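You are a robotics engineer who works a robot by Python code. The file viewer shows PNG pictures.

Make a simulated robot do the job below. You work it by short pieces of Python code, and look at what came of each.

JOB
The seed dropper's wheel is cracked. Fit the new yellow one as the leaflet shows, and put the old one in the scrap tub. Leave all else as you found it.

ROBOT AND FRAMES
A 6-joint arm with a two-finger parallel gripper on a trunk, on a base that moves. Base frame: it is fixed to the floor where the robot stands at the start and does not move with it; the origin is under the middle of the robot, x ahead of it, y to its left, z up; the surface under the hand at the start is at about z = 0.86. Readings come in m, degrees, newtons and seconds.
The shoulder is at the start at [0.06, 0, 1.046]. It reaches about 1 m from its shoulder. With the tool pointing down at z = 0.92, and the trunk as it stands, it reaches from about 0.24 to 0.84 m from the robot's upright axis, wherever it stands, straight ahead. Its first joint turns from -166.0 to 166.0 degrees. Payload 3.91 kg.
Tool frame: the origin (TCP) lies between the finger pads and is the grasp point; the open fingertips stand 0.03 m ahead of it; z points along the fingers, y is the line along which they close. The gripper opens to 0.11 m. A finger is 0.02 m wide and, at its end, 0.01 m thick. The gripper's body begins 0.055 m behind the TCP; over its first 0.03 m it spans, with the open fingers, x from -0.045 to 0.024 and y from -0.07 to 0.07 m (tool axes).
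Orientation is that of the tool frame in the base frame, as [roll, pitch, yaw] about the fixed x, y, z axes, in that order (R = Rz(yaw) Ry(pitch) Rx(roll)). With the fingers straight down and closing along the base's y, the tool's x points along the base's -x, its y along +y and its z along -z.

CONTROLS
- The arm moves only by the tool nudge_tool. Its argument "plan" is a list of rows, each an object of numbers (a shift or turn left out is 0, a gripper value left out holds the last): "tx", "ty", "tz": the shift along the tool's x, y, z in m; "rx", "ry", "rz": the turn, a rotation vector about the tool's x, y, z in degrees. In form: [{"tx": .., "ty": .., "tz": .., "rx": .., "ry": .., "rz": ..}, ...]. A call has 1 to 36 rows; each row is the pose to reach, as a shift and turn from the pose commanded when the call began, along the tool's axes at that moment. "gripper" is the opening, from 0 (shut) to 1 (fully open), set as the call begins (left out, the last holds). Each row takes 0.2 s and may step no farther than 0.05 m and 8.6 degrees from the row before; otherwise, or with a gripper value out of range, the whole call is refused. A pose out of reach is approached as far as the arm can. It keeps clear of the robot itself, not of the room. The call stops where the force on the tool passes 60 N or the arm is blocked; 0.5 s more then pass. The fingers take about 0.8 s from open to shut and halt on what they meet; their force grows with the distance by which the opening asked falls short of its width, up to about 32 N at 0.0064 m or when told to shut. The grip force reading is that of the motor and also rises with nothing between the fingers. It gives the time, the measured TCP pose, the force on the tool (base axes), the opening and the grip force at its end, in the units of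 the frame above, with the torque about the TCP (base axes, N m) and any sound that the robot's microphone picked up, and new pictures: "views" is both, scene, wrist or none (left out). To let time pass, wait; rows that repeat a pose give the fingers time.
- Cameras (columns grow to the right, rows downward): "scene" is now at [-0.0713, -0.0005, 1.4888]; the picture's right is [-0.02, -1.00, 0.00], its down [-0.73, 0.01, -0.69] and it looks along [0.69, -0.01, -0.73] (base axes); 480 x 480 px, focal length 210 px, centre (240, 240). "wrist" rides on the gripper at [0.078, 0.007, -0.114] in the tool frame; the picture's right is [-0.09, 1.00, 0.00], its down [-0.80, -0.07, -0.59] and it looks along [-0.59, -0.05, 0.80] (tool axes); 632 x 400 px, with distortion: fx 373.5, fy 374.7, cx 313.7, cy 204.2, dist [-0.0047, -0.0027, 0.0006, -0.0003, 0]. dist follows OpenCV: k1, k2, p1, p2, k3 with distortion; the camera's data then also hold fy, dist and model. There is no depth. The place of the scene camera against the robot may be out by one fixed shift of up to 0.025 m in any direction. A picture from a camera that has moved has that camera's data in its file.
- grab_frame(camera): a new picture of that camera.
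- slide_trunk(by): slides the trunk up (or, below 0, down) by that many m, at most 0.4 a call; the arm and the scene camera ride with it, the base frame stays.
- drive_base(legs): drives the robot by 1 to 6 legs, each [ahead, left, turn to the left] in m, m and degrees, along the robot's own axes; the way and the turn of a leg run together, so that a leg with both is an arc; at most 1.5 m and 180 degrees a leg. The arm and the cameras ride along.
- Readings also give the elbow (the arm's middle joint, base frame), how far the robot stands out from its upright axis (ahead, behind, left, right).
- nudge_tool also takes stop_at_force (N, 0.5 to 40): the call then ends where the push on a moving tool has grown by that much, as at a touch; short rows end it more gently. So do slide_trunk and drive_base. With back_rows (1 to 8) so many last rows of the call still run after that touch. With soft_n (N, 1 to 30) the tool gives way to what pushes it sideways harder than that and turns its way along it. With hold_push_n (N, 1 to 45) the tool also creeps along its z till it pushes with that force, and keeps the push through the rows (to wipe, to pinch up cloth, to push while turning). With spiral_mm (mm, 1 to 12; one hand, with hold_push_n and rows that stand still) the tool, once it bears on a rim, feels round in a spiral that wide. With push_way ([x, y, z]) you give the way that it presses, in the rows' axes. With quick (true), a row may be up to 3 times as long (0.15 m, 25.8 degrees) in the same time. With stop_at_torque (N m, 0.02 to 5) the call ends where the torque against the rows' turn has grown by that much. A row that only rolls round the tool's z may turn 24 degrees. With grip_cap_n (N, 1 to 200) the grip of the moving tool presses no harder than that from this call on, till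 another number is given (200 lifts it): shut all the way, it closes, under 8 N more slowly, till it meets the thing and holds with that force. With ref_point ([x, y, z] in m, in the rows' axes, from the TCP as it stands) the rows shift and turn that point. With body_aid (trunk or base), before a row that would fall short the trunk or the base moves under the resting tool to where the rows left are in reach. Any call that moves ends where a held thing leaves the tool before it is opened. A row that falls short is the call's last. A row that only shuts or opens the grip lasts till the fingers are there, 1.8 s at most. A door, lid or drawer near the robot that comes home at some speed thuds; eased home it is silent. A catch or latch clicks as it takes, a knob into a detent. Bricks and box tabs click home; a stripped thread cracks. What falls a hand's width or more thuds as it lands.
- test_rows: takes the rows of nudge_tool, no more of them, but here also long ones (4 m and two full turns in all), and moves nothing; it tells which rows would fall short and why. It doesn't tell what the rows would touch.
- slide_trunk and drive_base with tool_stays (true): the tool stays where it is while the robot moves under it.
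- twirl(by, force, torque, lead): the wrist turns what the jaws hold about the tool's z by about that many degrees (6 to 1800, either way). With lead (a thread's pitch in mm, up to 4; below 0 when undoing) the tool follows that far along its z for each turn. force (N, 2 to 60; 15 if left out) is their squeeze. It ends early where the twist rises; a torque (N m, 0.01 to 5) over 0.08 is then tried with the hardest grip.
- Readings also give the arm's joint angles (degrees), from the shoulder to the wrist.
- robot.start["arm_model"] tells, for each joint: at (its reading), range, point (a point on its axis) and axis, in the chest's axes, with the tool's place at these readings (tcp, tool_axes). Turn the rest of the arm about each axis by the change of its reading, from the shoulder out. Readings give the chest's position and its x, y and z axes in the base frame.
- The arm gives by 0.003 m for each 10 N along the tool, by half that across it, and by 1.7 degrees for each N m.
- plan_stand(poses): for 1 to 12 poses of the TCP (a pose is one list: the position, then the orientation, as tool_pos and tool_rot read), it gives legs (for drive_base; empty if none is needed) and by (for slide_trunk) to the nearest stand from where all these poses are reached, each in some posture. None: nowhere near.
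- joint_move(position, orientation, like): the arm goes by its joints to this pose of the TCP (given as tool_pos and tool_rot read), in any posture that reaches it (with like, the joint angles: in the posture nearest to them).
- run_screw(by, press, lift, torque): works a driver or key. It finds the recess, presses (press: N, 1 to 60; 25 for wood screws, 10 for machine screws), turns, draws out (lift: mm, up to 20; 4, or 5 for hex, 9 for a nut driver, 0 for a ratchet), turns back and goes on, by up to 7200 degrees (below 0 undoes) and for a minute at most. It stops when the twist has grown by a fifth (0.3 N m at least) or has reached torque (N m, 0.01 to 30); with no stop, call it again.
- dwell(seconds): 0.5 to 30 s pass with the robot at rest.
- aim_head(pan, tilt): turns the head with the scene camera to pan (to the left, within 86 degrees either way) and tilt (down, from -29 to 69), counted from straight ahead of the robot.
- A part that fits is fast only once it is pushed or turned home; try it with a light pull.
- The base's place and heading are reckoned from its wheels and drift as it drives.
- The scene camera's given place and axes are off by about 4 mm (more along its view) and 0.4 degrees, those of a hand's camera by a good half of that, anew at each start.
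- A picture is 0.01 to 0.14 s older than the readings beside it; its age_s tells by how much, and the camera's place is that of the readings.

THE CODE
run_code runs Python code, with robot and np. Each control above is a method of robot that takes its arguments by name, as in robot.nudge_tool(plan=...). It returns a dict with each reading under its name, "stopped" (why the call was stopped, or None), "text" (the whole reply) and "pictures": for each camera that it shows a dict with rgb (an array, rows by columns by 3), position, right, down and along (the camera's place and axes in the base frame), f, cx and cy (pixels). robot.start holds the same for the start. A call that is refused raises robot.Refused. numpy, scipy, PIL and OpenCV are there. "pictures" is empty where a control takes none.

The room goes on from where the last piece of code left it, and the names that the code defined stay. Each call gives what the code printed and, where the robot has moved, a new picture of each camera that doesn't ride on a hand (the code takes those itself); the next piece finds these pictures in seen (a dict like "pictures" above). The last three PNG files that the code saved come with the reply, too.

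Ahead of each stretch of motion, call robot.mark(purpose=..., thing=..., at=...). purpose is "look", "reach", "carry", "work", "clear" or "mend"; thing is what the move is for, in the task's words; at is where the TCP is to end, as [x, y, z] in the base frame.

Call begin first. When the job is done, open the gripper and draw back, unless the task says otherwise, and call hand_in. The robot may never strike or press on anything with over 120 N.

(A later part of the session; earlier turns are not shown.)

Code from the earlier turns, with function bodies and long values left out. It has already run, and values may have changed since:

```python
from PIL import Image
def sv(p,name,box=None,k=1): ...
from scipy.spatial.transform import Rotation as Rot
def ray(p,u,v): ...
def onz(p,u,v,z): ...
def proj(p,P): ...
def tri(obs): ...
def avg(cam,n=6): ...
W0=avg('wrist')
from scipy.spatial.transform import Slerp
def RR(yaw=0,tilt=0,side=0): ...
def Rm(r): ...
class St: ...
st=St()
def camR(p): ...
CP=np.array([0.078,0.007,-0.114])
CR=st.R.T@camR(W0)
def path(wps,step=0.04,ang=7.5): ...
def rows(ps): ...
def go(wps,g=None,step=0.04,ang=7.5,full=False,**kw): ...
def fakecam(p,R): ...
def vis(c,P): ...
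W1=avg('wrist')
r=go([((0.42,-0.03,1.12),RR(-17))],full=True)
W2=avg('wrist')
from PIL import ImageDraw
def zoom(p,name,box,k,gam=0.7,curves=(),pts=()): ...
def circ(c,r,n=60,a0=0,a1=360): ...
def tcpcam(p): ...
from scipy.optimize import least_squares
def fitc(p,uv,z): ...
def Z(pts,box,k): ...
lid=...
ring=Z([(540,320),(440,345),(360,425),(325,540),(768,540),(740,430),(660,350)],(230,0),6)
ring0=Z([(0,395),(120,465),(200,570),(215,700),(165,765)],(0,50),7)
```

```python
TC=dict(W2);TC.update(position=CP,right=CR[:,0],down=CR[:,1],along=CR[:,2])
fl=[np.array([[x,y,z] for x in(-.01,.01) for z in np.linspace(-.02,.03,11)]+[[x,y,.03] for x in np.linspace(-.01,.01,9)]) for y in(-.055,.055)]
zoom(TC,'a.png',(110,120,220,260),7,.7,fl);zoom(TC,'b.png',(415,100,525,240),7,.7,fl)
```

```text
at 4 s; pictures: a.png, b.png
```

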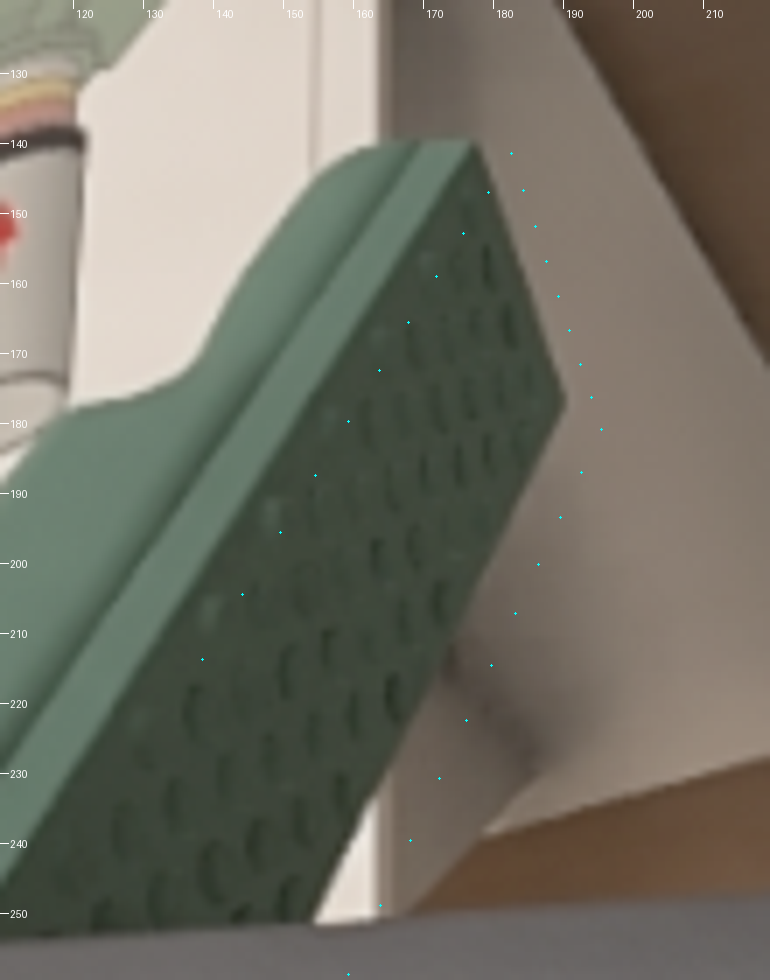

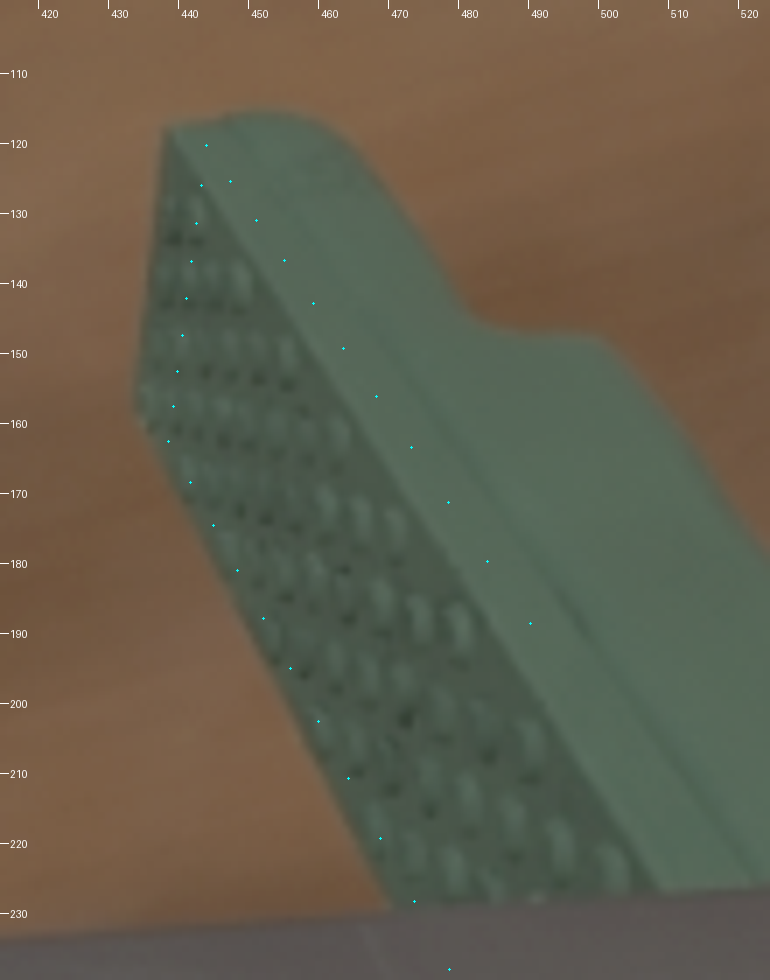

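```python
def mk(x):
    c=dict(TC);M=Rot.from_rotvec(np.radians(x[3:6])).as_matrix()@CR
    c.update(position=CP+x[:3]/1000,right=M[:,0],down=M[:,1],along=M[:,2]);return c
def res(x):
    c=mk(x);w=x[6]/1000;o=[]
    for (X,Y),uv,e in [((w,-.055),(177.3,139.8),(110,245.8)),((-w,-.055),(190.5,176.8),(154.3,251.2)),((w,.055),(437.8,117.5),(509,227)),((-w,.055),(433.3,158.3),(470.5,229.3))]:
        a,b=proj(c,[[X,Y,.03+x[7]/1000],[X,Y,-.03]]);o+=list((a-uv)/.4);d=(b-a)/np.linalg.norm(b-a);q=np.array(e)-a;o.append((d[0]*q[1]-d[1]*q[0])/.4)
    return np.r_[o,x[:3]/2.5,x[3:6]/.25,x[7]/.5]
f=least_squares(res,np.r_[np.zeros(6),10,0]);print(f.x,f.fun);CAL=f.x
def fix(p):
    t,R=tcpcam(p);c=mk(CAL);q=dict(p);M=R@camR(c);q.update(position=t+R@c['position'],right=M[:,0],down=M[:,1],along=M[:,2],raw=p,tcp=t,R=R);return q
F0,F2=fix(W0),fix(W2)
print(tri([(F0,75,83),(F2,390,11.5)]),tri([(F0,89.5,169.5),(F2,388.8,122.3)]))
c=np.array([onz(F2,u,v,.868) for u,v in[(390,11.5),(388.8,122.3),(259.8,134.8),(239,27.5)]]);print(c.mean(0))
for z in (1.015,1.02,1.025): print(z,fitc(F2,lid,z))
for z in (.9,.905): print(z,fitc(F2,ring,z),fitc(F0,ring0,z))
```

```text
[-0.9365  2.3879 -0.8325 -0.0275 -0.125   0.1422  9.5244  0.0334] [ 0.7647 -0.6304  0.2735 -0.5426  0.8435 -0.5347  0.1954  0.4905  0.4177
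 -0.0219 -0.5862 -0.6291 -0.3746  0.9551 -0.333  -0.11   -0.5001  0.5687
  0.0669]
(array([0.4293, 0.0444, 0.8672]), [array([0.2, 0.5]), array([-0.3, -0.7])]) (array([0.5306, 0.0146, 0.8698]), [array([-0.,  0.]), array([-0.1, -0.1])])
[ 0.4609 -0.0364  0.868 ]
1.015 (array([ 0.4642, -0.0374]), np.float64(0.0308), np.float64(0.00016))
1.02 (array([ 0.4616, -0.0365]), np.float64(0.0301), np.float64(0.00015))
1.025 (array([ 0.459 , -0.0356]), np.float64(0.0294), np.float64(0.00015))
0.9 (array([ 0.4623, -0.036 ]), np.float64(0.0338), np.float64(0.00015)) (array([ 0.4616, -0.0398]), np.float64(0.0339), np.float64(0.00054))
0.905 (array([ 0.4606, -0.0354]), np.float64(0.0333), np.float64(0.00015)) (array([ 0.4596, -0.0349]), np.float64(0.0334), np.float64(0.00053))
at 4 s; pictures: none, as the robot has not moved
```

```python
RD=RR(-16.5);LOG=[]
def look(n=4):
    p=fix(avg('wrist',n));p['cmd']=(st.p.copy(),st.R.copy());p['read']=(np.array(st.last['tool_pos']),Rm(st.last));LOG.append(p)
    print('cam-cmd',(p['tcp']-st.p)*1000,'read-cmd',(p['read'][0]-st.p)*1000,'rot',Rot.from_matrix(p['R']@st.R.T).as_rotvec(degrees=True));return p
def at(p,t,R):
    c=mk(CAL);q=dict(p);M=R@camR(c);q.update(position=np.array(t)+R@c['position'],right=M[:,0],down=M[:,1],along=M[:,2]);return q
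def cm(p): return at(p,*p['cmd'])
F2['cmd']=(st.p.copy(),st.R.copy())
robot.mark(purpose='reach',thing='seed dropper lid',at=[0.4615,-0.037,1.053])
r=go([((0.4615,-0.037,1.08),RD)],g=0.045,step=0.03)
F3=look()
zoom(F3,'a.png',(200,20,430,240),5,.6,[circ((.461,-.036,1.021),.03),circ((.461,-.036,1.036),.008,20)])
```

```text
{'t': 5.4, 'tool_pos': [0.4606, -0.037, 1.0808], 'tool_rot': [179.6, -0.1, 163.5], 'ft_force': [0.1, 0.3, 0.8], 'ft_torque': [0.04, 0.01, -0.03], 'width': 0.0447, 'grasp_force': 0.0, "joints allow a turn about the tool's z of": [150.0, -190.0]} cmd [ 0.4615 -0.037   1.08  ]
cam-cmd [-0.2098 -0.4639  0.7934] read-cmd [-0.9  0.   0.8] rot [ 0.3136 -0.1205 -0.0993]
at 5 s; pictures: scene, a.png
```

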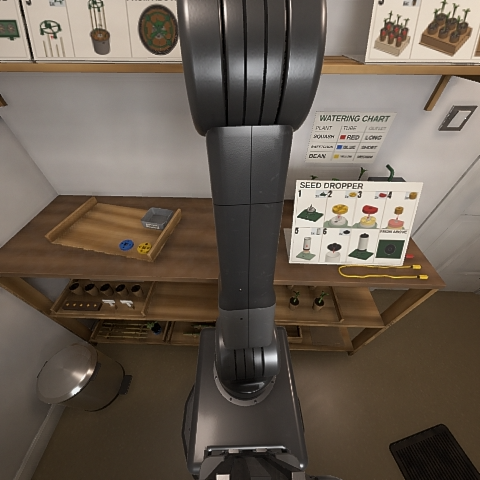

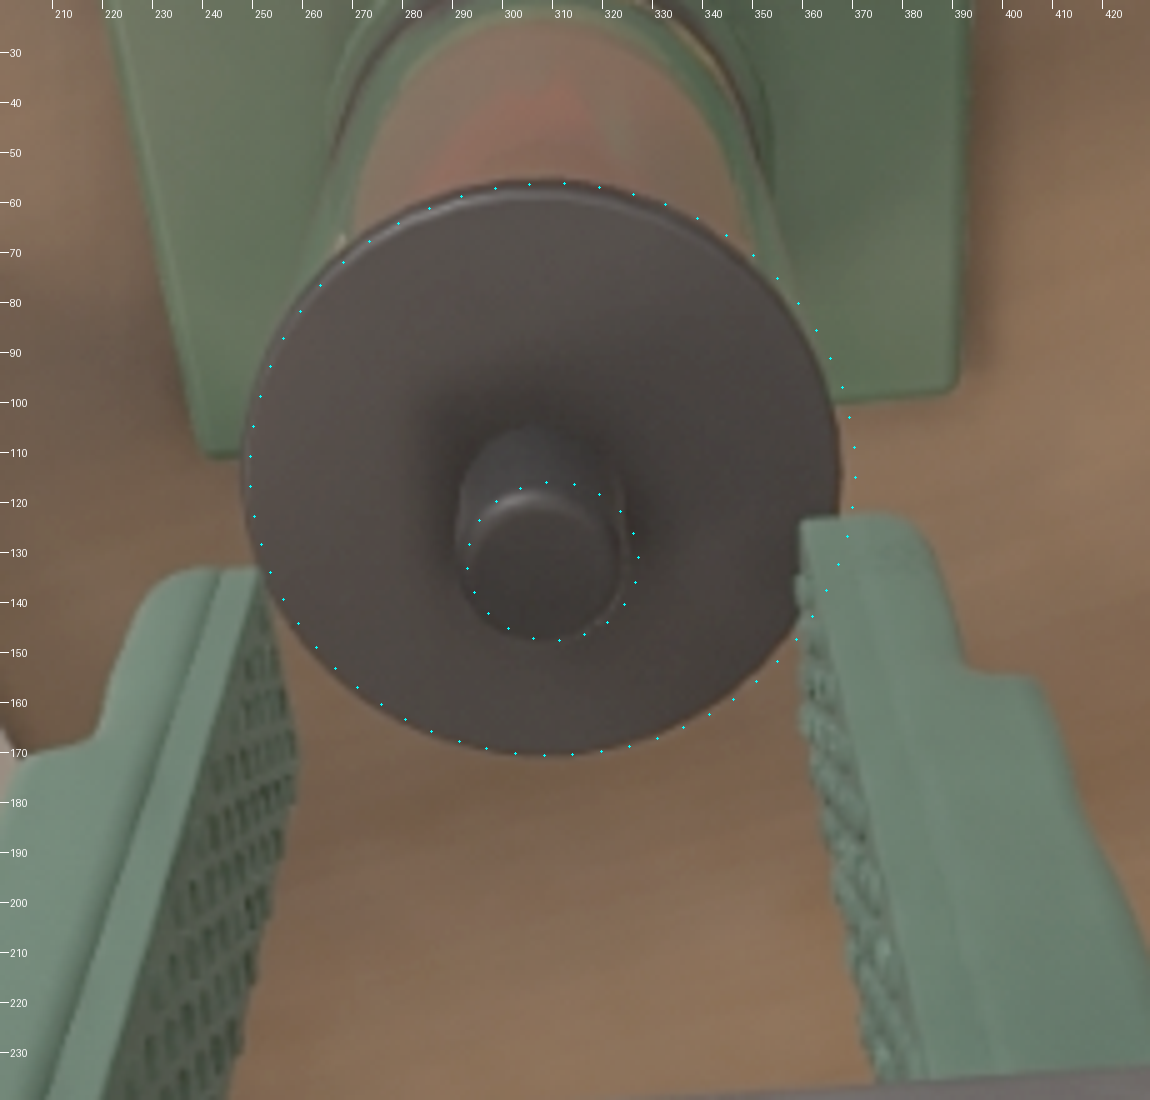

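```python
lid3=Z([(540,192),(400,228),(290,325),(243,480),(330,665),(430,735),(550,760),(680,725),(780,645),(842,470),(800,325),(690,225)],(200,20),5)
for z in (1.012,1.016,1.02,1.024): print(z,fitc(cm(F3),lid3,z),fitc(cm(F2),lid,z),fitc(F3,lid3,z))
print(tri([(cm(F3),307.7,132.5),(cm(F2),323.3,166)]))
```

```text
1.012 (array([ 0.4644, -0.0382]), np.float64(0.0311), np.float64(0.00026)) (array([ 0.466 , -0.0391]), np.float64(0.031), np.float64(0.00018)) (array([ 0.4647, -0.0385]), np.float64(0.0312), np.float64(0.00025))
1.016 (array([ 0.4628, -0.0375]), np.float64(0.0304), np.float64(0.00025)) (array([ 0.4639, -0.0384]), np.float64(0.0304), np.float64(0.00017)) (array([ 0.4631, -0.0378]), np.float64(0.0306), np.float64(0.00025))
1.02 (array([ 0.4612, -0.0368]), np.float64(0.0297), np.float64(0.00025)) (array([ 0.4618, -0.0377]), np.float64(0.0299), np.float64(0.00017)) (array([ 0.4614, -0.0371]), np.float64(0.0299), np.float64(0.00024))
1.024 (array([ 0.4596, -0.0361]), np.float64(0.0291), np.float64(0.00024)) (array([ 0.4597, -0.0369]), np.float64(0.0293), np.float64(0.00017)) (array([ 0.4598, -0.0364]), np.float64(0.0292), np.float64(0.00024))
(array([ 0.459 , -0.0364,  1.0395]), [array([-0.6,  0.2]), array([ 0.4, -0.2])])
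at 5 s; pictures: none, as the robot has not moved
```

```python
AX=np.array([0.4612,-0.0368])
def P(z,xy=None): 
    xy=AX if xy is None else xy
    return (float(xy[0]),float(xy[1]),float(z))
r=go([(P(1.053),RD)],step=0.01,stop_at_force=5)
if not r['stopped']:
    r=go([(P(1.053),RD)],g=0,grip_cap_n=20,full=True)
F4=look();zoom(F4,'a.png',(200,20,430,240),4,.6)
```

```text
{'t': 7.7, 'tool_pos': [0.4611, -0.038, 1.0541], 'tool_rot': [179.6, 0.0, 163.5], 'ft_force': [0.3, 0.6, 0.7], 'ft_torque': [-0.02, 0.02, 0.03], 'width': 0.0447, 'grasp_force': 0.2, "joints allow a turn about the tool's z of": [150.0, -190.0], 'heard': 'pop'} cmd [ 0.4612 -0.0368  1.053 ]
t: 9.3
tool_pos: [0.4613, -0.0374, 1.0542]
tool_rot: [179.9, 0.0, 163.6]
ft_force: [1.4, -1.3, 0.1]
mean force: [0.33, -0.21, 0.14]
ft_torque: [-0.01, -0.03, 0.0]
width: 0.0146
grasp_force: 18.2
joint angles: [-4.0, 19.7, 0.0, 97.1, 0.1, 63.1, 20.5]
elbow: [0.1604, 0.0068, 1.4675]
joints allow a turn about the tool's z of: [150.0, -190.0]
trunk travel left (down, up): [-0.461, 0.079]
robot x, y, heading: [-0.0001, 0.0015, -0.1]
stands out: [0.509, 0.28, 0.28, 0.28]
chest position: [0.0007, -0.0004, 1.0452]
chest axes: [[1.0, 0.0, -0.0007], [0.0, 1.0, 0.0], [0.0007, 0.0, 1.0]]
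head pan, tilt: [-1.1, 46.5]
cam-cmd [ 0.1912 -0.2256  1.5966] read-cmd [ 0.1 -0.6  1.2] rot [ 0.1432  0.0979 -0.0292]
at 9 s; pictures: scene, a.png
```

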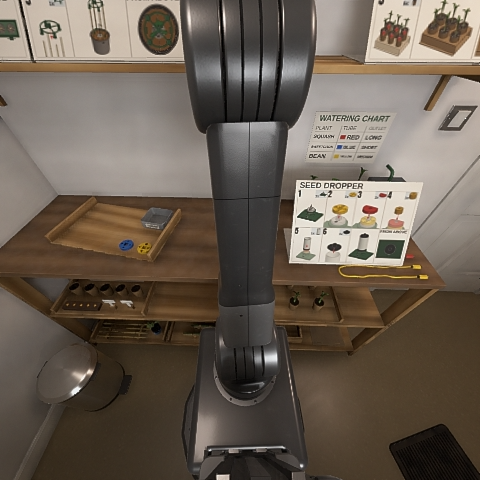

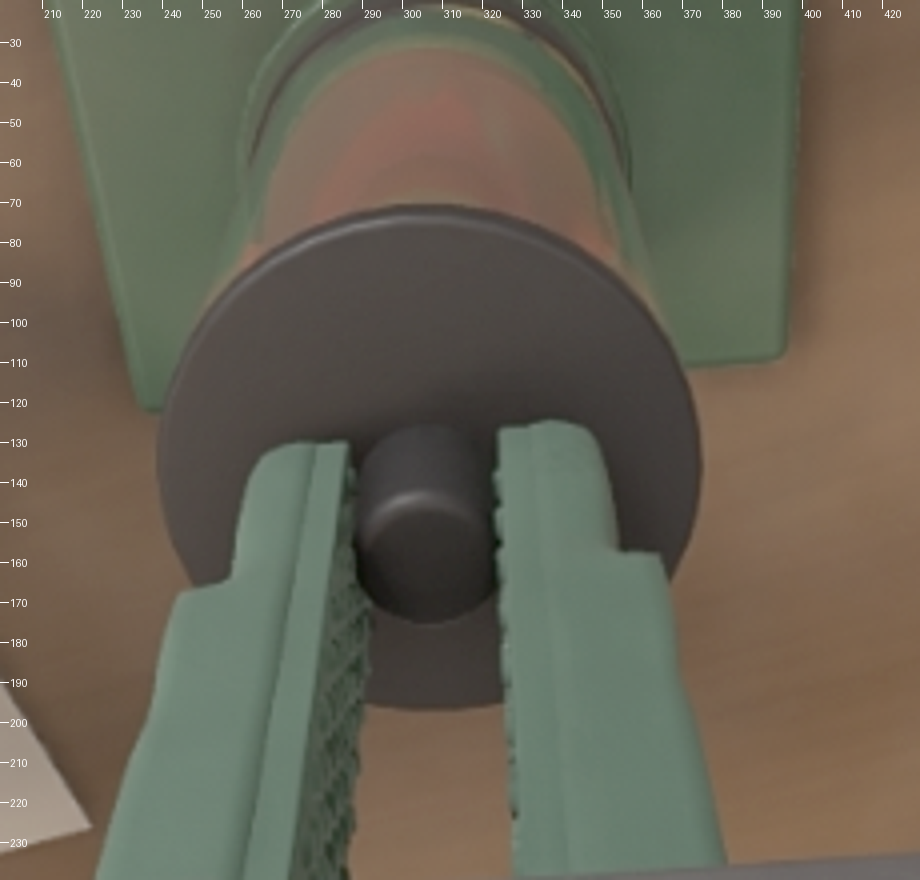

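```python
robot.mark(purpose='work',thing='seed dropper lid',at=list(P(1.08)))
r=go([(P(1.08),RD)],step=0.01,stop_at_force=15,full=True)
F5=look();zoom(F5,'a.png',(200,0,430,240),4,.6);sv(F5,'b.png',None,2)
```

```text
t: 10.8
tool_pos: [0.4611, -0.0385, 1.0791]
tool_rot: [179.8, -0.1, 163.6]
ft_force: [-0.3, -0.8, -1.0]
ft_torque: [0.04, 0.01, 0.03]
width: 0.0146
grasp_force: 17.7
joint angles: [-3.8, 17.8, 0.0, 94.9, 0.2, 67.3, 20.3]
elbow: [0.1439, 0.0044, 1.4696]
joints allow a turn about the tool's z of: [150.0, -190.0]
trunk travel left (down, up): [-0.461, 0.079]
robot x, y, heading: [-0.0001, 0.0015, -0.1]
stands out: [0.508, 0.28, 0.28, 0.28]
chest position: [0.0005, -0.0004, 1.0452]
chest axes: [[1.0, 0.0, -0.0006], [0.0, 1.0, 0.0], [0.0006, 0.0, 1.0]]
head pan, tilt: [-1.1, 46.5]
cam-cmd [-0.6963 -0.5656  0.0076] read-cmd [-0.1 -1.7 -0.9] rot [ 0.1376 -0.0632 -0.0573]
at 11 s; pictures: scene, a.png, b.png
```

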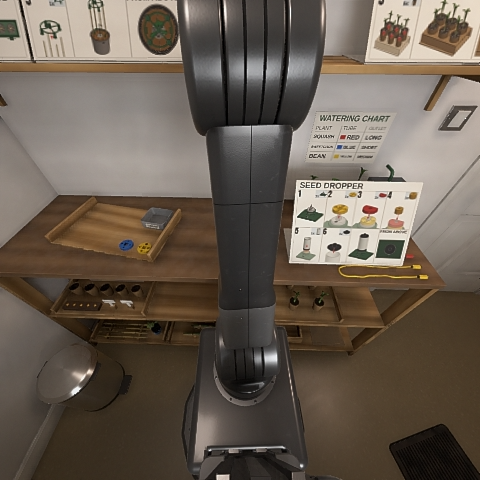

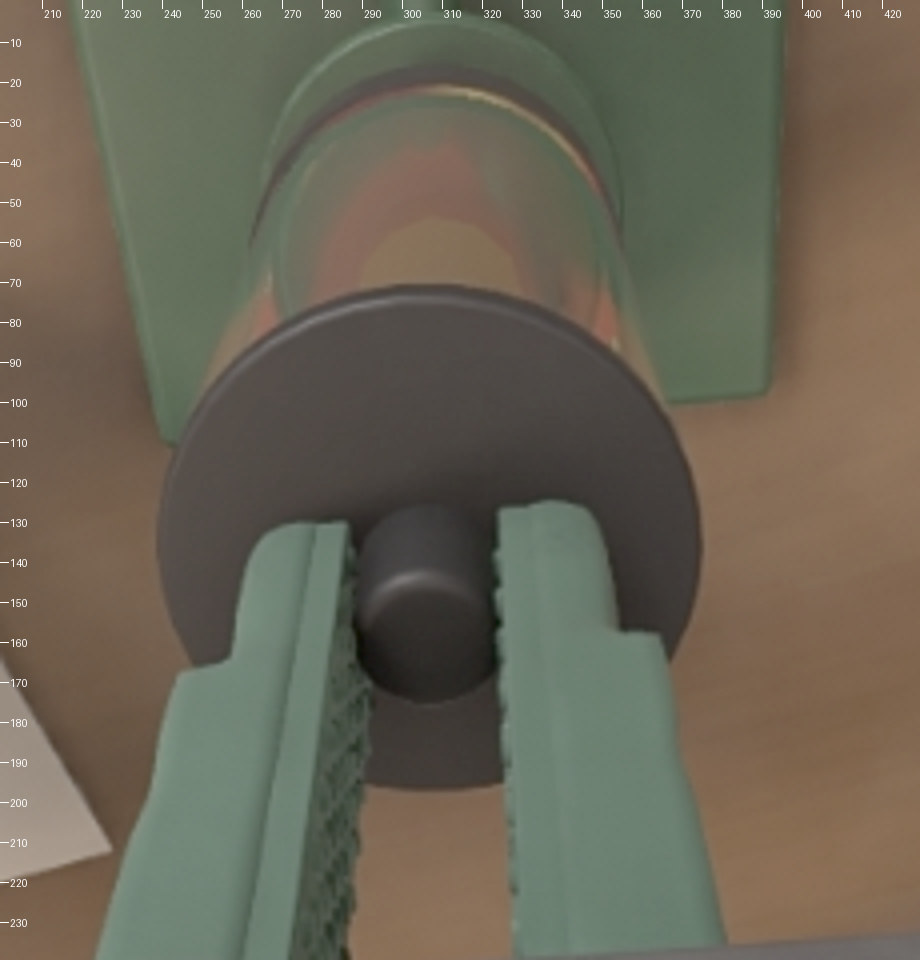

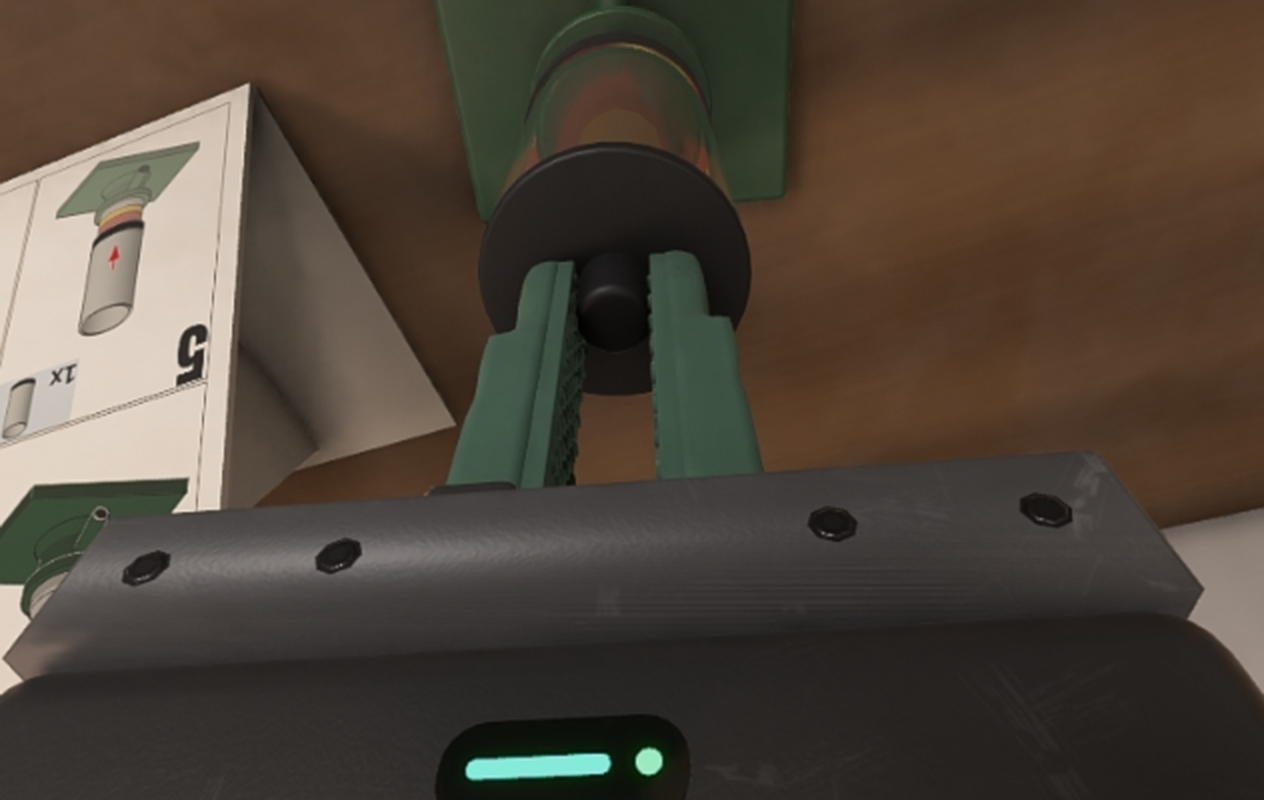

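```python
zoom(F4,'a.png',(245,0,375,100),9,.6);zoom(F5,'b.png',(245,0,375,100),9,.6)
for p in (F4,F5):
    print(p['rgb'][12:30,315:322,0].mean(1).round())
```

```text
[42. 44. 40. 40. 38. 36. 36. 37. 35. 41. 69. 75. 57. 48. 46. 46. 47. 51.]
[ 42.  42.  41.  40.  42.  39.  39.  40.  40.  45.  79. 104.  80.  56.
  52.  55.  59.  61.]
at 11 s; pictures: a.png, b.png
```

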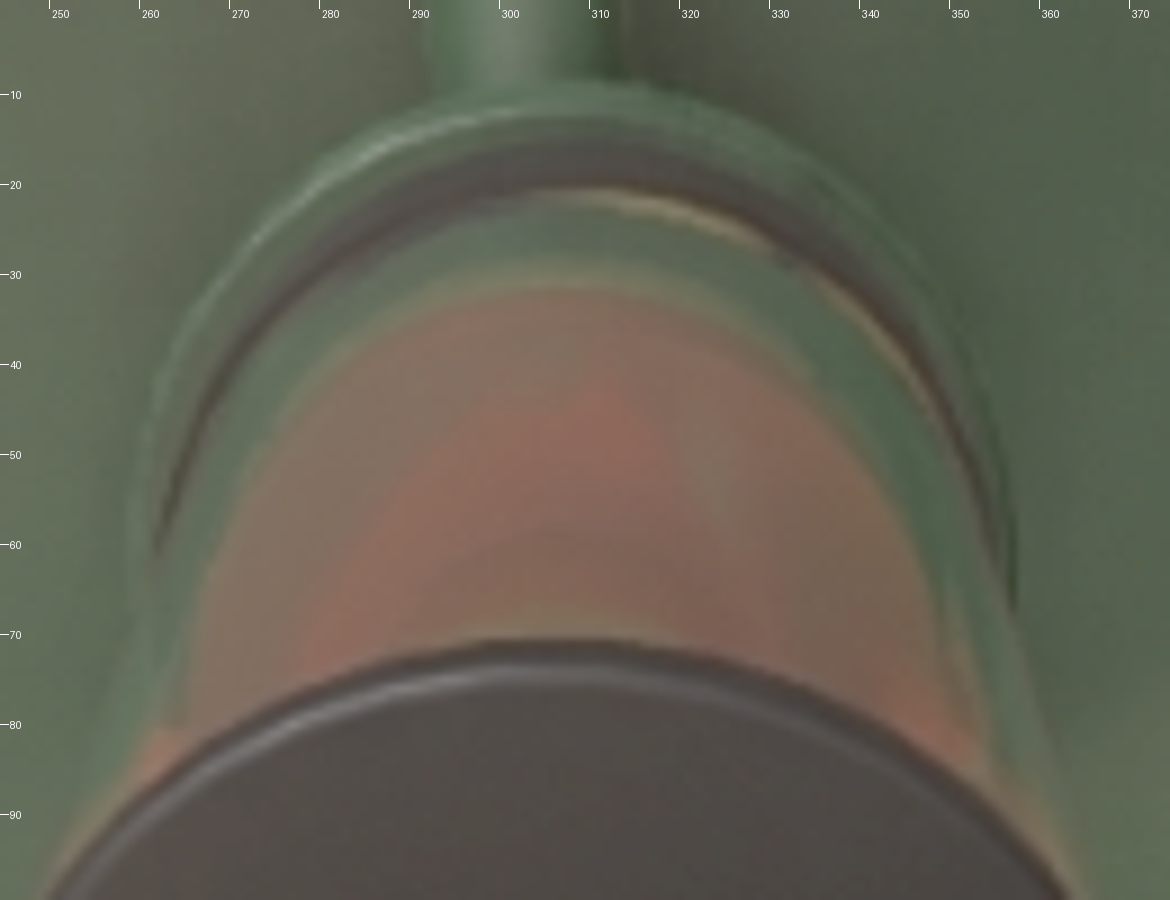

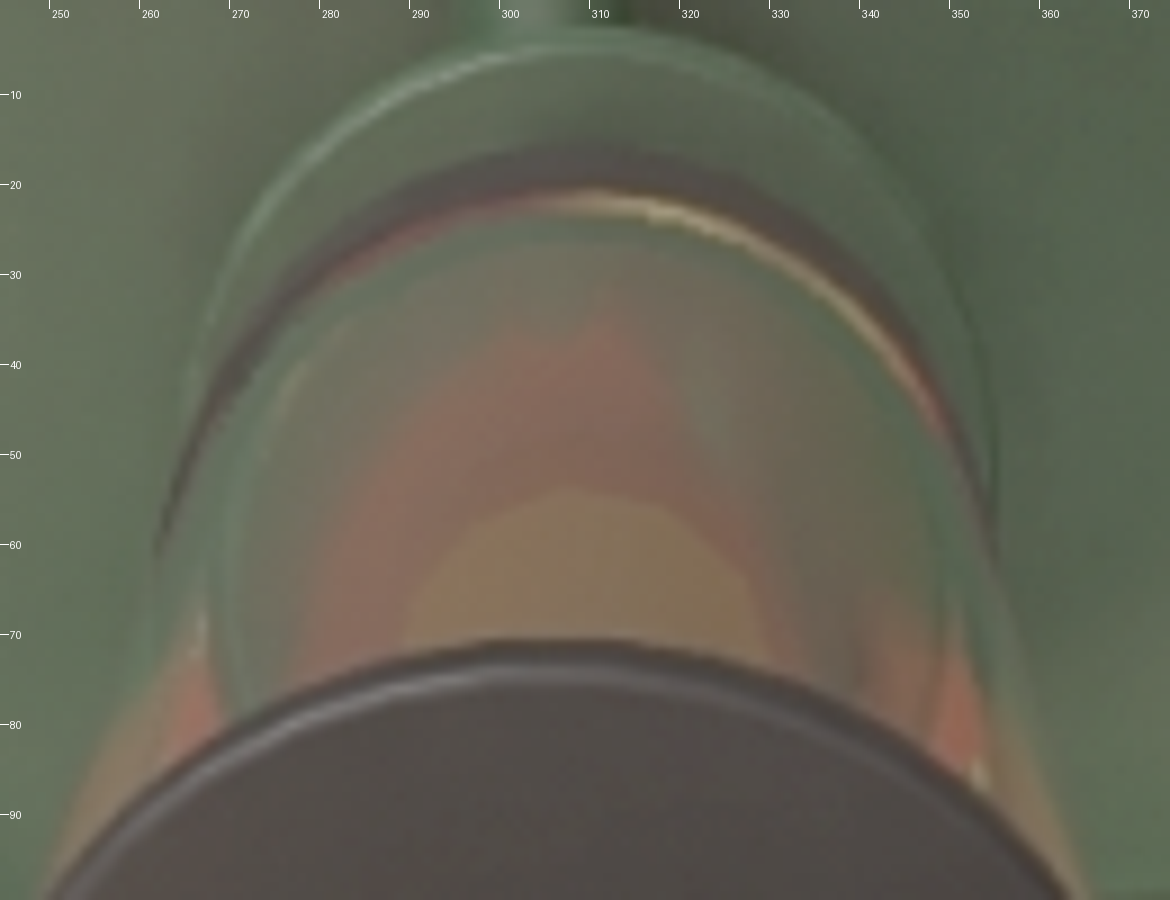

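```python
TU=np.array([0.605,0.07])
robot.mark(purpose='carry',thing='seed dropper tube with lid',at=list(P(1.009,TU)))
r=go([(P(1.135),RD)],step=0.014,grip_cap_n=200)
F6=look();sv(F6,'a.png',None,2)
print(F6['rgb'][12:30,315:322,0].mean(1).round())
```

```text
{'t': 12.0, 'tool_pos': [0.461, -0.0385, 1.1349], 'tool_rot': [179.8, -0.1, 163.6], 'ft_force': [0.2, -0.5, -1.2], 'ft_torque': [0.0, 0.01, 0.02], 'width': 0.0142, 'grasp_force': 31.8, "joints allow a turn about the tool's z of": [150.0, -190.0]} cmd [ 0.4612 -0.0368  1.135 ]
cam-cmd [-0.2193 -2.1109  1.4019] read-cmd [-0.2 -1.7 -0.1] rot [ 0.1336  0.0192 -0.1638]
[139. 141. 140. 135. 120.  79.  52.  43.  42.  42.  42.  44.  52.  58.
  61.  69.  78.  82.]
at 12 s; pictures: scene, a.png
```

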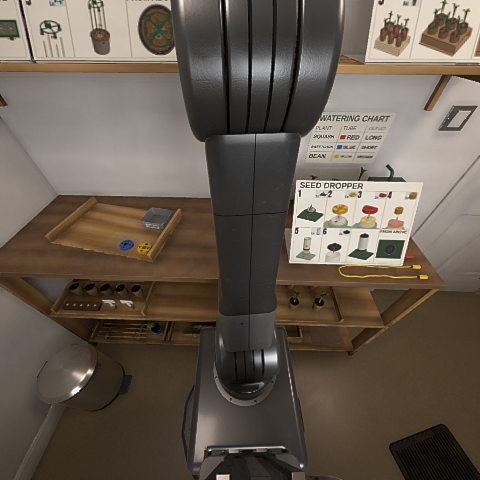

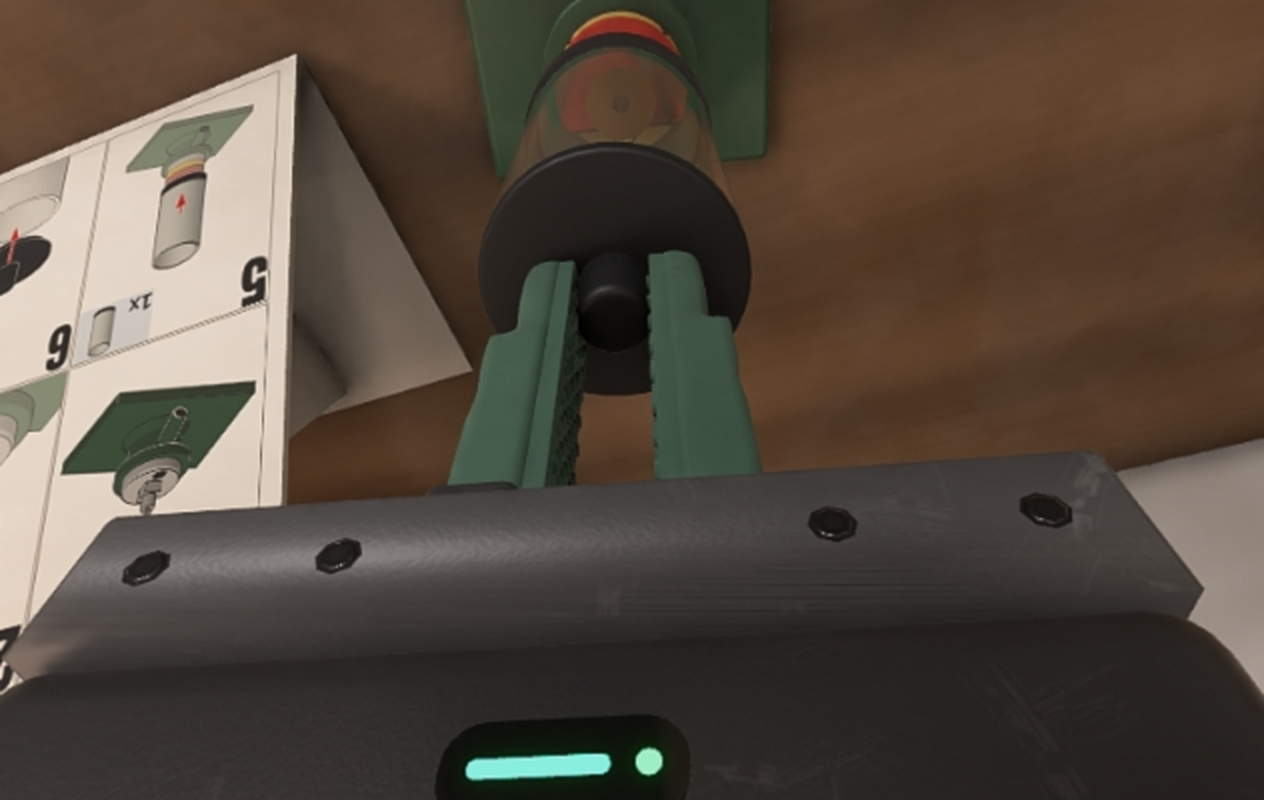

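```python
def zax(p,u,v,xy=None):
    xy=AX if xy is None else xy
    o,d=ray(p,u,v);t=(xy-o[:2])@d[:2]/(d[:2]@d[:2]);return o+t*d
top=zax(cm(F6),310.5,51.5);print(top)
if top[2]<0.975:
    r=go([((0.49,-0.015,1.137),RD,0.018),((0.54,0.022,1.125),RD),((0.59,0.06,1.07),RD),(P(1.025,TU),RD,0.018)],step=0.025)
    r=go([(P(1.002,TU),RD)],step=0.002,stop_at_force=3)
    F7=look();sv(F7,'a.png',None,2)
```

```text
[ 0.4613 -0.0365  0.9469]
{'t': 14.9, 'tool_pos': [0.6052, 0.0696, 1.0283], 'tool_rot': [179.9, -0.1, 163.6], 'ft_force': [0.4, -0.2, -1.8], 'ft_torque': [-0.01, -0.01, 0.01], 'width': 0.0142, 'grasp_force': 31.8, "joints allow a turn about the tool's z of": [140.0, -200.0]} cmd [0.605 0.07  1.025]
t: 18.3
tool_pos: [0.6062, 0.0708, 1.0043]
tool_rot: [179.9, -0.1, 163.6]
ft_force: [-0.2, -0.7, -0.1]
ft_torque: [-0.02, -0.01, 0.02]
width: 0.0142
grasp_force: 31.8
joint angles: [-14.1, 40.1, 0.0, 74.8, 0.2, 65.1, 30.6]
elbow: [0.2938, 0.0577, 1.4082]
joints allow a turn about the tool's z of: [140.0, -200.0]
trunk travel left (down, up): [-0.461, 0.079]
robot x, y, heading: [-0.0001, 0.0015, -0.1]
stands out: [0.653, 0.28, 0.28, 0.28]
chest position: [0.0012, 0.0011, 1.0456]
chest axes: [[1.0, 0.0, -0.0014], [0.0, 1.0, -0.0004], [0.0014, 0.0004, 1.0]]
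head pan, tilt: [-1.1, 46.5]
stopped in row 12: the force on the tool changed by as much as was asked; the commanded pose now lies on the row's line, as far along as the tool got
cam-cmd [-2.8596 -0.2633 -0.1503] read-cmd [0. 0. 0.] rot [-0.0423  0.0136 -0.3009]
at 18 s; pictures: scene, a.png
```

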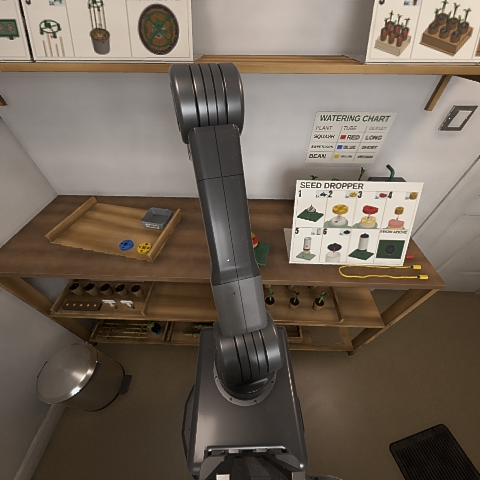

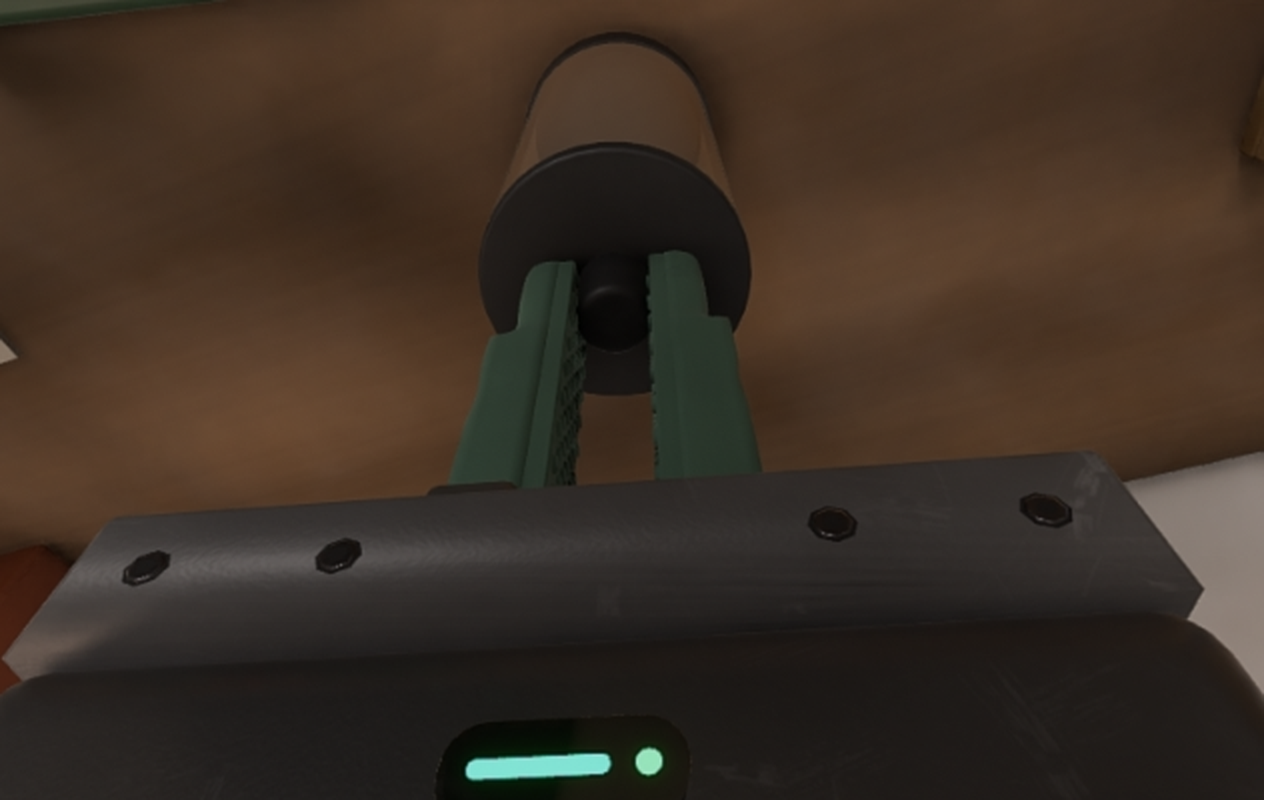

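```python
BIAS=np.array([-0.0003,-0.0006,0.0008])
st.p=np.array(P(1.0034,TU));st.R=RD;ZT=1.0034
def go(wps,g=None,step=0.04,ang=7.5,full=False,**kw):
    ps=path(wps,step,ang); pl=rows(ps)
    if g is not None: kw['gripper']=float(min(1,g/0.11))
    p0,R_=st.p.copy(),st.R.copy()
    r=robot.nudge_tool(plan=pl,**kw); st.last=r
    m=np.array(r['tool_pos'],float)-BIAS
    if 'hold_push_n' in kw:
        st.p=ps[-1][0].copy();st.p[2]=m[2];st.R=ps[-1][1];full=True
    elif r['stopped']:
        best=None;a,Ra=p0,R_
        for b,Rb in ps:
            d=b-a;t=np.clip((m-a)@d/max(d@d,1e-12),0,1);q=a+t*d;e=np.linalg.norm(q-m)
            if best is None or e<best[0]: best=(e,q,Slerp([0,1],Rot.from_matrix([Ra,Rb]))(t).as_matrix())
            a,Ra=b,Rb
        st.p,st.R=best[1],best[2]
    else: st.p,st.R=ps[-1]
    skip=('joint','elbow','trunk','robot x','stands','chest','head')
    print(' | '.join(l for l in r['text'].split('\n') if not l.startswith(skip)),'| cmd',st.p)
    return r
robot.mark(purpose='clear',thing='seed dropper tube with lid',at=list(P(1.04,TU)))
r=go([(P(ZT,TU),RD),(P(ZT,TU),RD),(P(1.04,TU),RD,0.02)],g=0.055)
F8=look()
robot.mark(purpose='reach',thing='brass collar',at=list(P(0.965)))
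r=go([((0.53,0.014,1.04),RD),(P(1.0),RD)],step=0.035)
F9=look();sv(F8,'b.png',None,2);zoom(F9,'a.png',(200,0,430,220),5,.7,[circ(P(.947),.0135,30)])
```

```text
t: 20.3 | tool_pos: [0.6049, 0.0714, 1.0414] | tool_rot: [179.9, -0.1, 163.5] | ft_force: [0.0, -0.1, 0.7] | ft_torque: [-0.01, 0.01, -0.05] | width: 0.0556 | grasp_force: 0.0 | cmd [0.605 0.07  1.04 ]
cam-cmd [-0.4638  1.1924  1.1441] read-cmd [-0.1  1.4  1.4] rot [ 0.0634  0.1695 -0.0563]
t: 22.0 | tool_pos: [0.4586, -0.0365, 1.0021] | tool_rot: [179.7, -0.1, 163.4] | ft_force: [-0.3, -0.2, 0.6] | ft_torque: [-0.01, -0.02, -0.05] | width: 0.0556 | grasp_force: 0.0 | cmd [ 0.4612 -0.0368  1.    ]
cam-cmd [-1.55    0.723   0.8489] read-cmd [-2.6  0.3  2.1] rot [ 0.1507  0.0517 -0.0878]
at 22 s; pictures: scene, b.png, a.png
```

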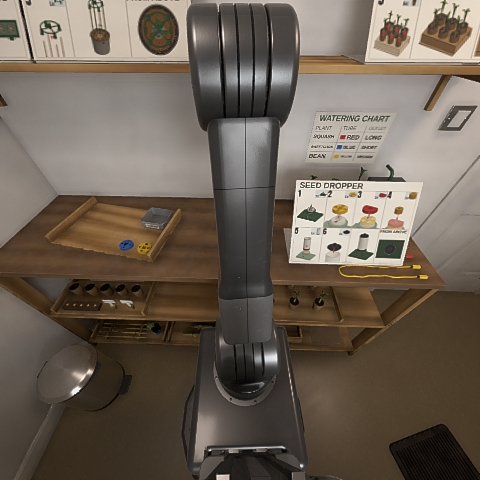

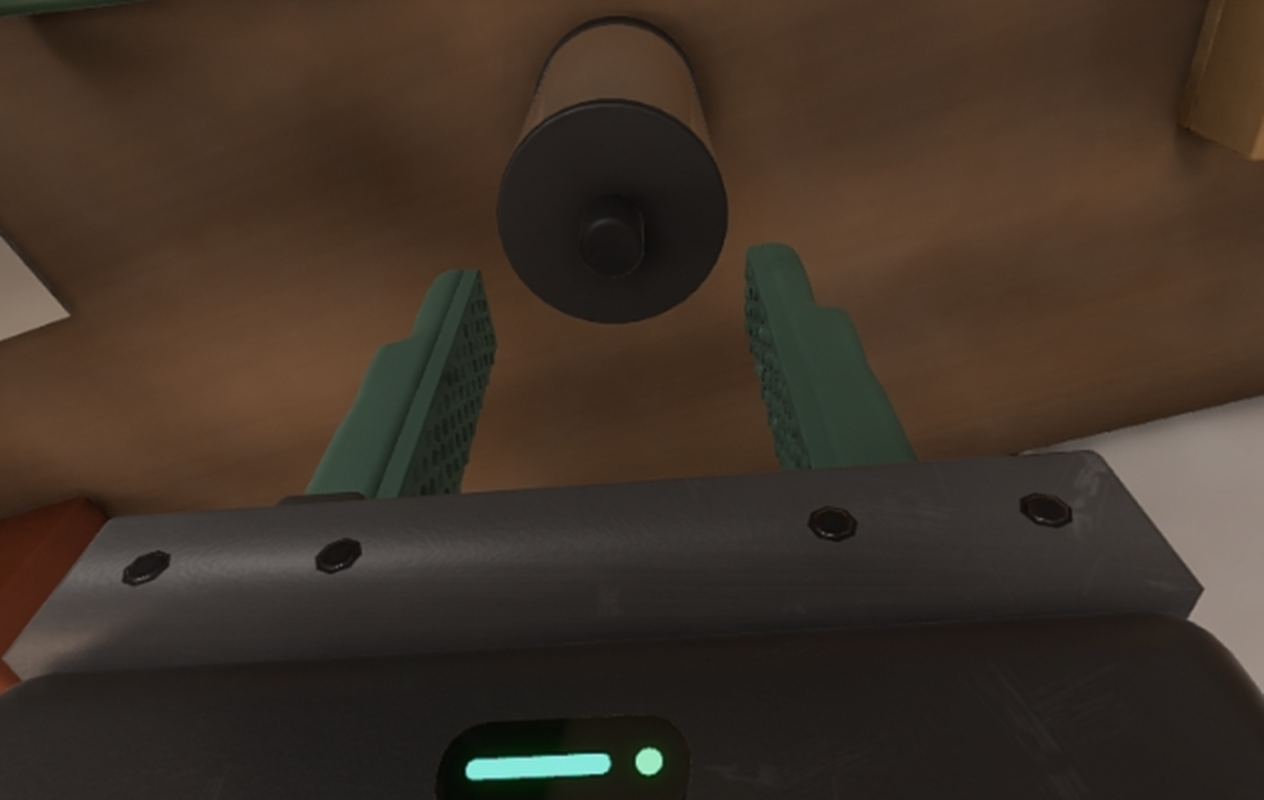

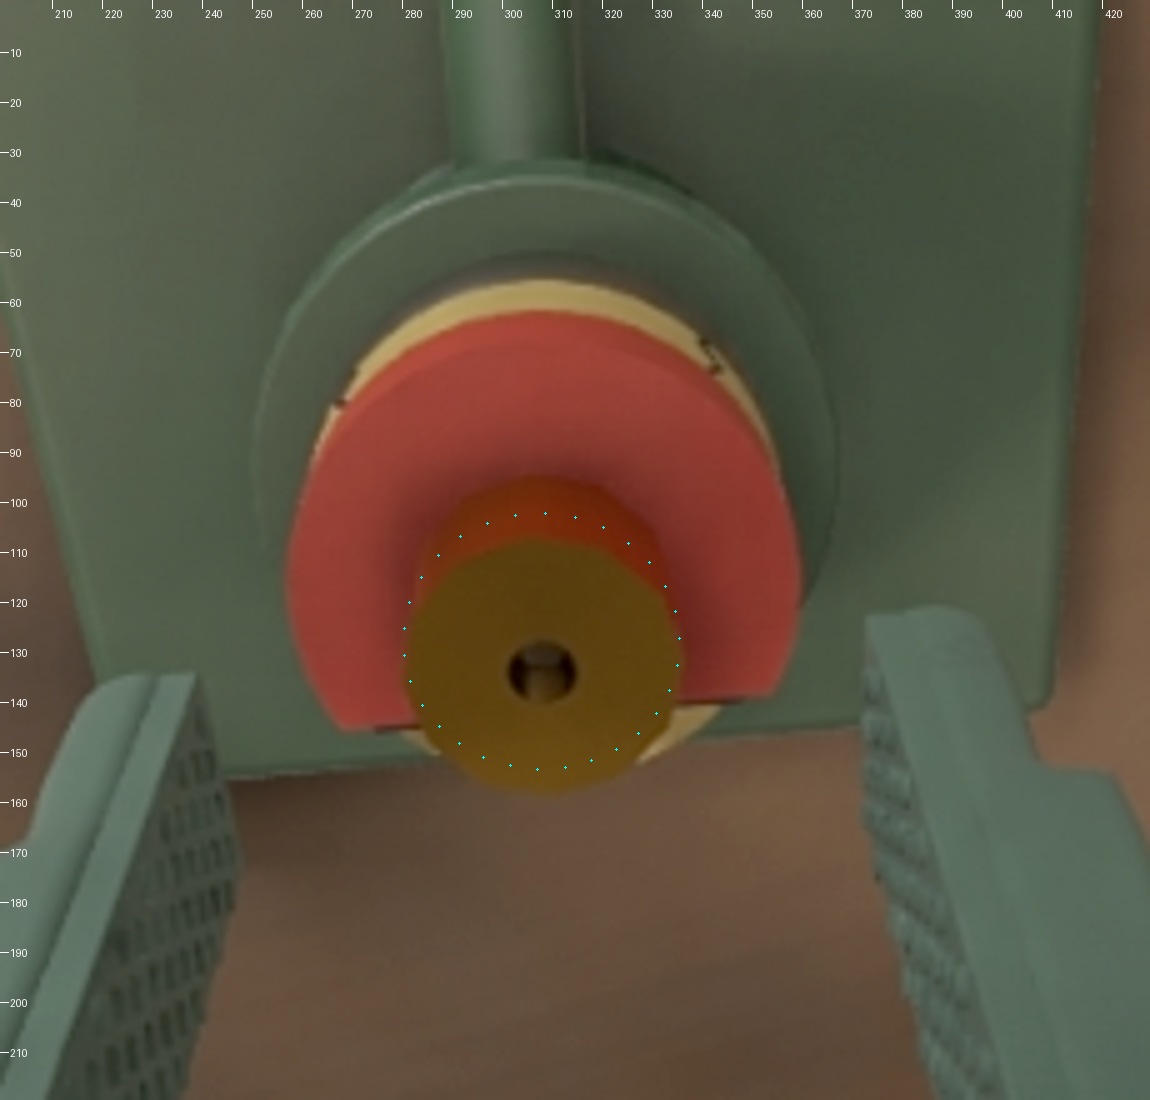

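```python
c9=cm(F9)
ring9=Z([(540,178),(400,207),(295,305),(251,450),(268,555),(815,590),(838,460),(800,310),(690,210)],(200,0),5)
for z in (.9,.904,.908): print('ledge',z,fitc(c9,ring9,z),fitc(cm(F2),ring,z))
col=Z([(545,535),(470,553),(420,605),(403,668),(420,730),(475,780),(545,797),(615,778),(665,730),(684,662),(665,597),(615,553)],(200,0),5)
for z in (.945,.95,.955): print('collar',z,fitc(c9,col,z))
print(tri([(c9,308,133.8),(cm(F6),310.5,51.5)]))
red=Z([(540,341),(400,385),(310,490),(286,590),(300,665),(338,729),(772,694),(801,590),(785,485),(690,385)],(200,0),5)
for z in (.928,.932,.936): print('red',z,fitc(c9,red,z))
a,b=[onz(c9,u,v,.933) for u,v in Z([(338,730),(772,695)],(200,0),5)];print(a,b,np.degrees(np.arctan2(*(b-a)[1::-1]))-90)
fw=np.array([np.cos(np.radians(-16.5)),np.sin(np.radians(-16.5))])
for n,v,rr in [('red top',67.7,.0255),('red bot',61.5,.0255),('wheel bot',55.3,.0255),('grey bot',50,.0255),('ledge',35,.0333),('collar bot',94.3,.013),('collar top',106.5,.013)]:
    print(n,zax(c9,307.5,v,AX-rr*fw))
print([onz(c9,u,v,.868) for u,v in [(410.5,142)]],onz(cm(F2),388.8,122.3,.868))
```

```text
ledge 0.9 (array([ 0.4643, -0.0382]), np.float64(0.0348), np.float64(0.00029)) (array([ 0.4631, -0.0376]), np.float64(0.0336), np.float64(0.00015))
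ledge 0.904 (array([ 0.4629, -0.0376]), np.float64(0.0342), np.float64(0.00028)) (array([ 0.4617, -0.0372]), np.float64(0.0332), np.float64(0.00015))
ledge 0.908 (array([ 0.4615, -0.037 ]), np.float64(0.0335), np.float64(0.00028)) (array([ 0.4604, -0.0367]), np.float64(0.0328), np.float64(0.00015))
collar 0.945 (array([ 0.4658, -0.0387]), np.float64(0.0141), np.float64(0.00012))
collar 0.95 (array([ 0.4636, -0.0377]), np.float64(0.0137), np.float64(0.00012))
collar 0.955 (array([ 0.4613, -0.0368]), np.float64(0.0132), np.float64(0.00012))
(array([ 0.4571, -0.0348,  0.9645]), [array([0.4, 0. ]), array([-0.3, -0. ])])
red 0.928 (array([ 0.4661, -0.0389]), np.float64(0.0275), np.float64(0.00026))
red 0.932 (array([ 0.4645, -0.0382]), np.float64(0.0269), np.float64(0.00026))
red 0.936 (array([ 0.4629, -0.0375]), np.float64(0.0263), np.float64(0.00025))
[ 0.4693 -0.0644  0.933 ] [ 0.4827 -0.0193  0.933 ] -16.585438755464722
red top [ 0.4376 -0.0276  0.9386]
red bot [ 0.4376 -0.0278  0.9287]
wheel bot [ 0.4375 -0.0279  0.9178]
grey bot [ 0.4375 -0.028   0.9077]
ledge [ 0.4304 -0.0251  0.9091]
collar bot [ 0.4491 -0.0323  0.9391]
collar top [ 0.4492 -0.0322  0.9543]
[array([0.5339, 0.0137, 0.868 ])] [0.532 0.013 0.868]
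at 22 s; pictures: none, as the robot has not moved
```

```python
AX=np.array([0.462,-0.0371])
r=go([(P(0.978),RD,0.012),(P(0.970),RD,0.004)],g=0.042,stop_at_force=5)
F10=look()
if not r['stopped']:
    r=go([(P(0.970),RD)],g=0)
F11=look();zoom(F10,'a.png',(200,0,430,220),5,.7);zoom(F11,'b.png',(200,0,430,220),5,.7)
```

```text
t: 23.6 | tool_pos: [0.4599, -0.0364, 0.9711] | tool_rot: [179.7, -0.2, 163.4] | ft_force: [0.3, 0.4, 0.2] | ft_torque: [0.0, 0.02, -0.04] | width: 0.0425 | grasp_force: 0.0 | cmd [ 0.462  -0.0371  0.97  ]
cam-cmd [-1.0924 -1.396   1.1784] read-cmd [-2.1  0.7  1.1] rot [ 0.1632  0.1868 -0.045 ]
t: 25.2 | tool_pos: [0.4595, -0.0364, 0.9706] | tool_rot: [179.8, -0.2, 163.4] | ft_force: [0.7, 0.3, -1.0] | mean force: [0.37, -0.03, 0.02] | ft_torque: [0.02, -0.02, 0.01] | width: 0.026 | grasp_force: 32.1 | cmd [ 0.462  -0.0371  0.97  ]
cam-cmd [-1.4777 -1.3818  0.726 ] read-cmd [-2.5  0.7  0.6] rot [ 0.1694  0.2304 -0.044 ]
at 25 s; pictures: scene, a.png, b.png
```

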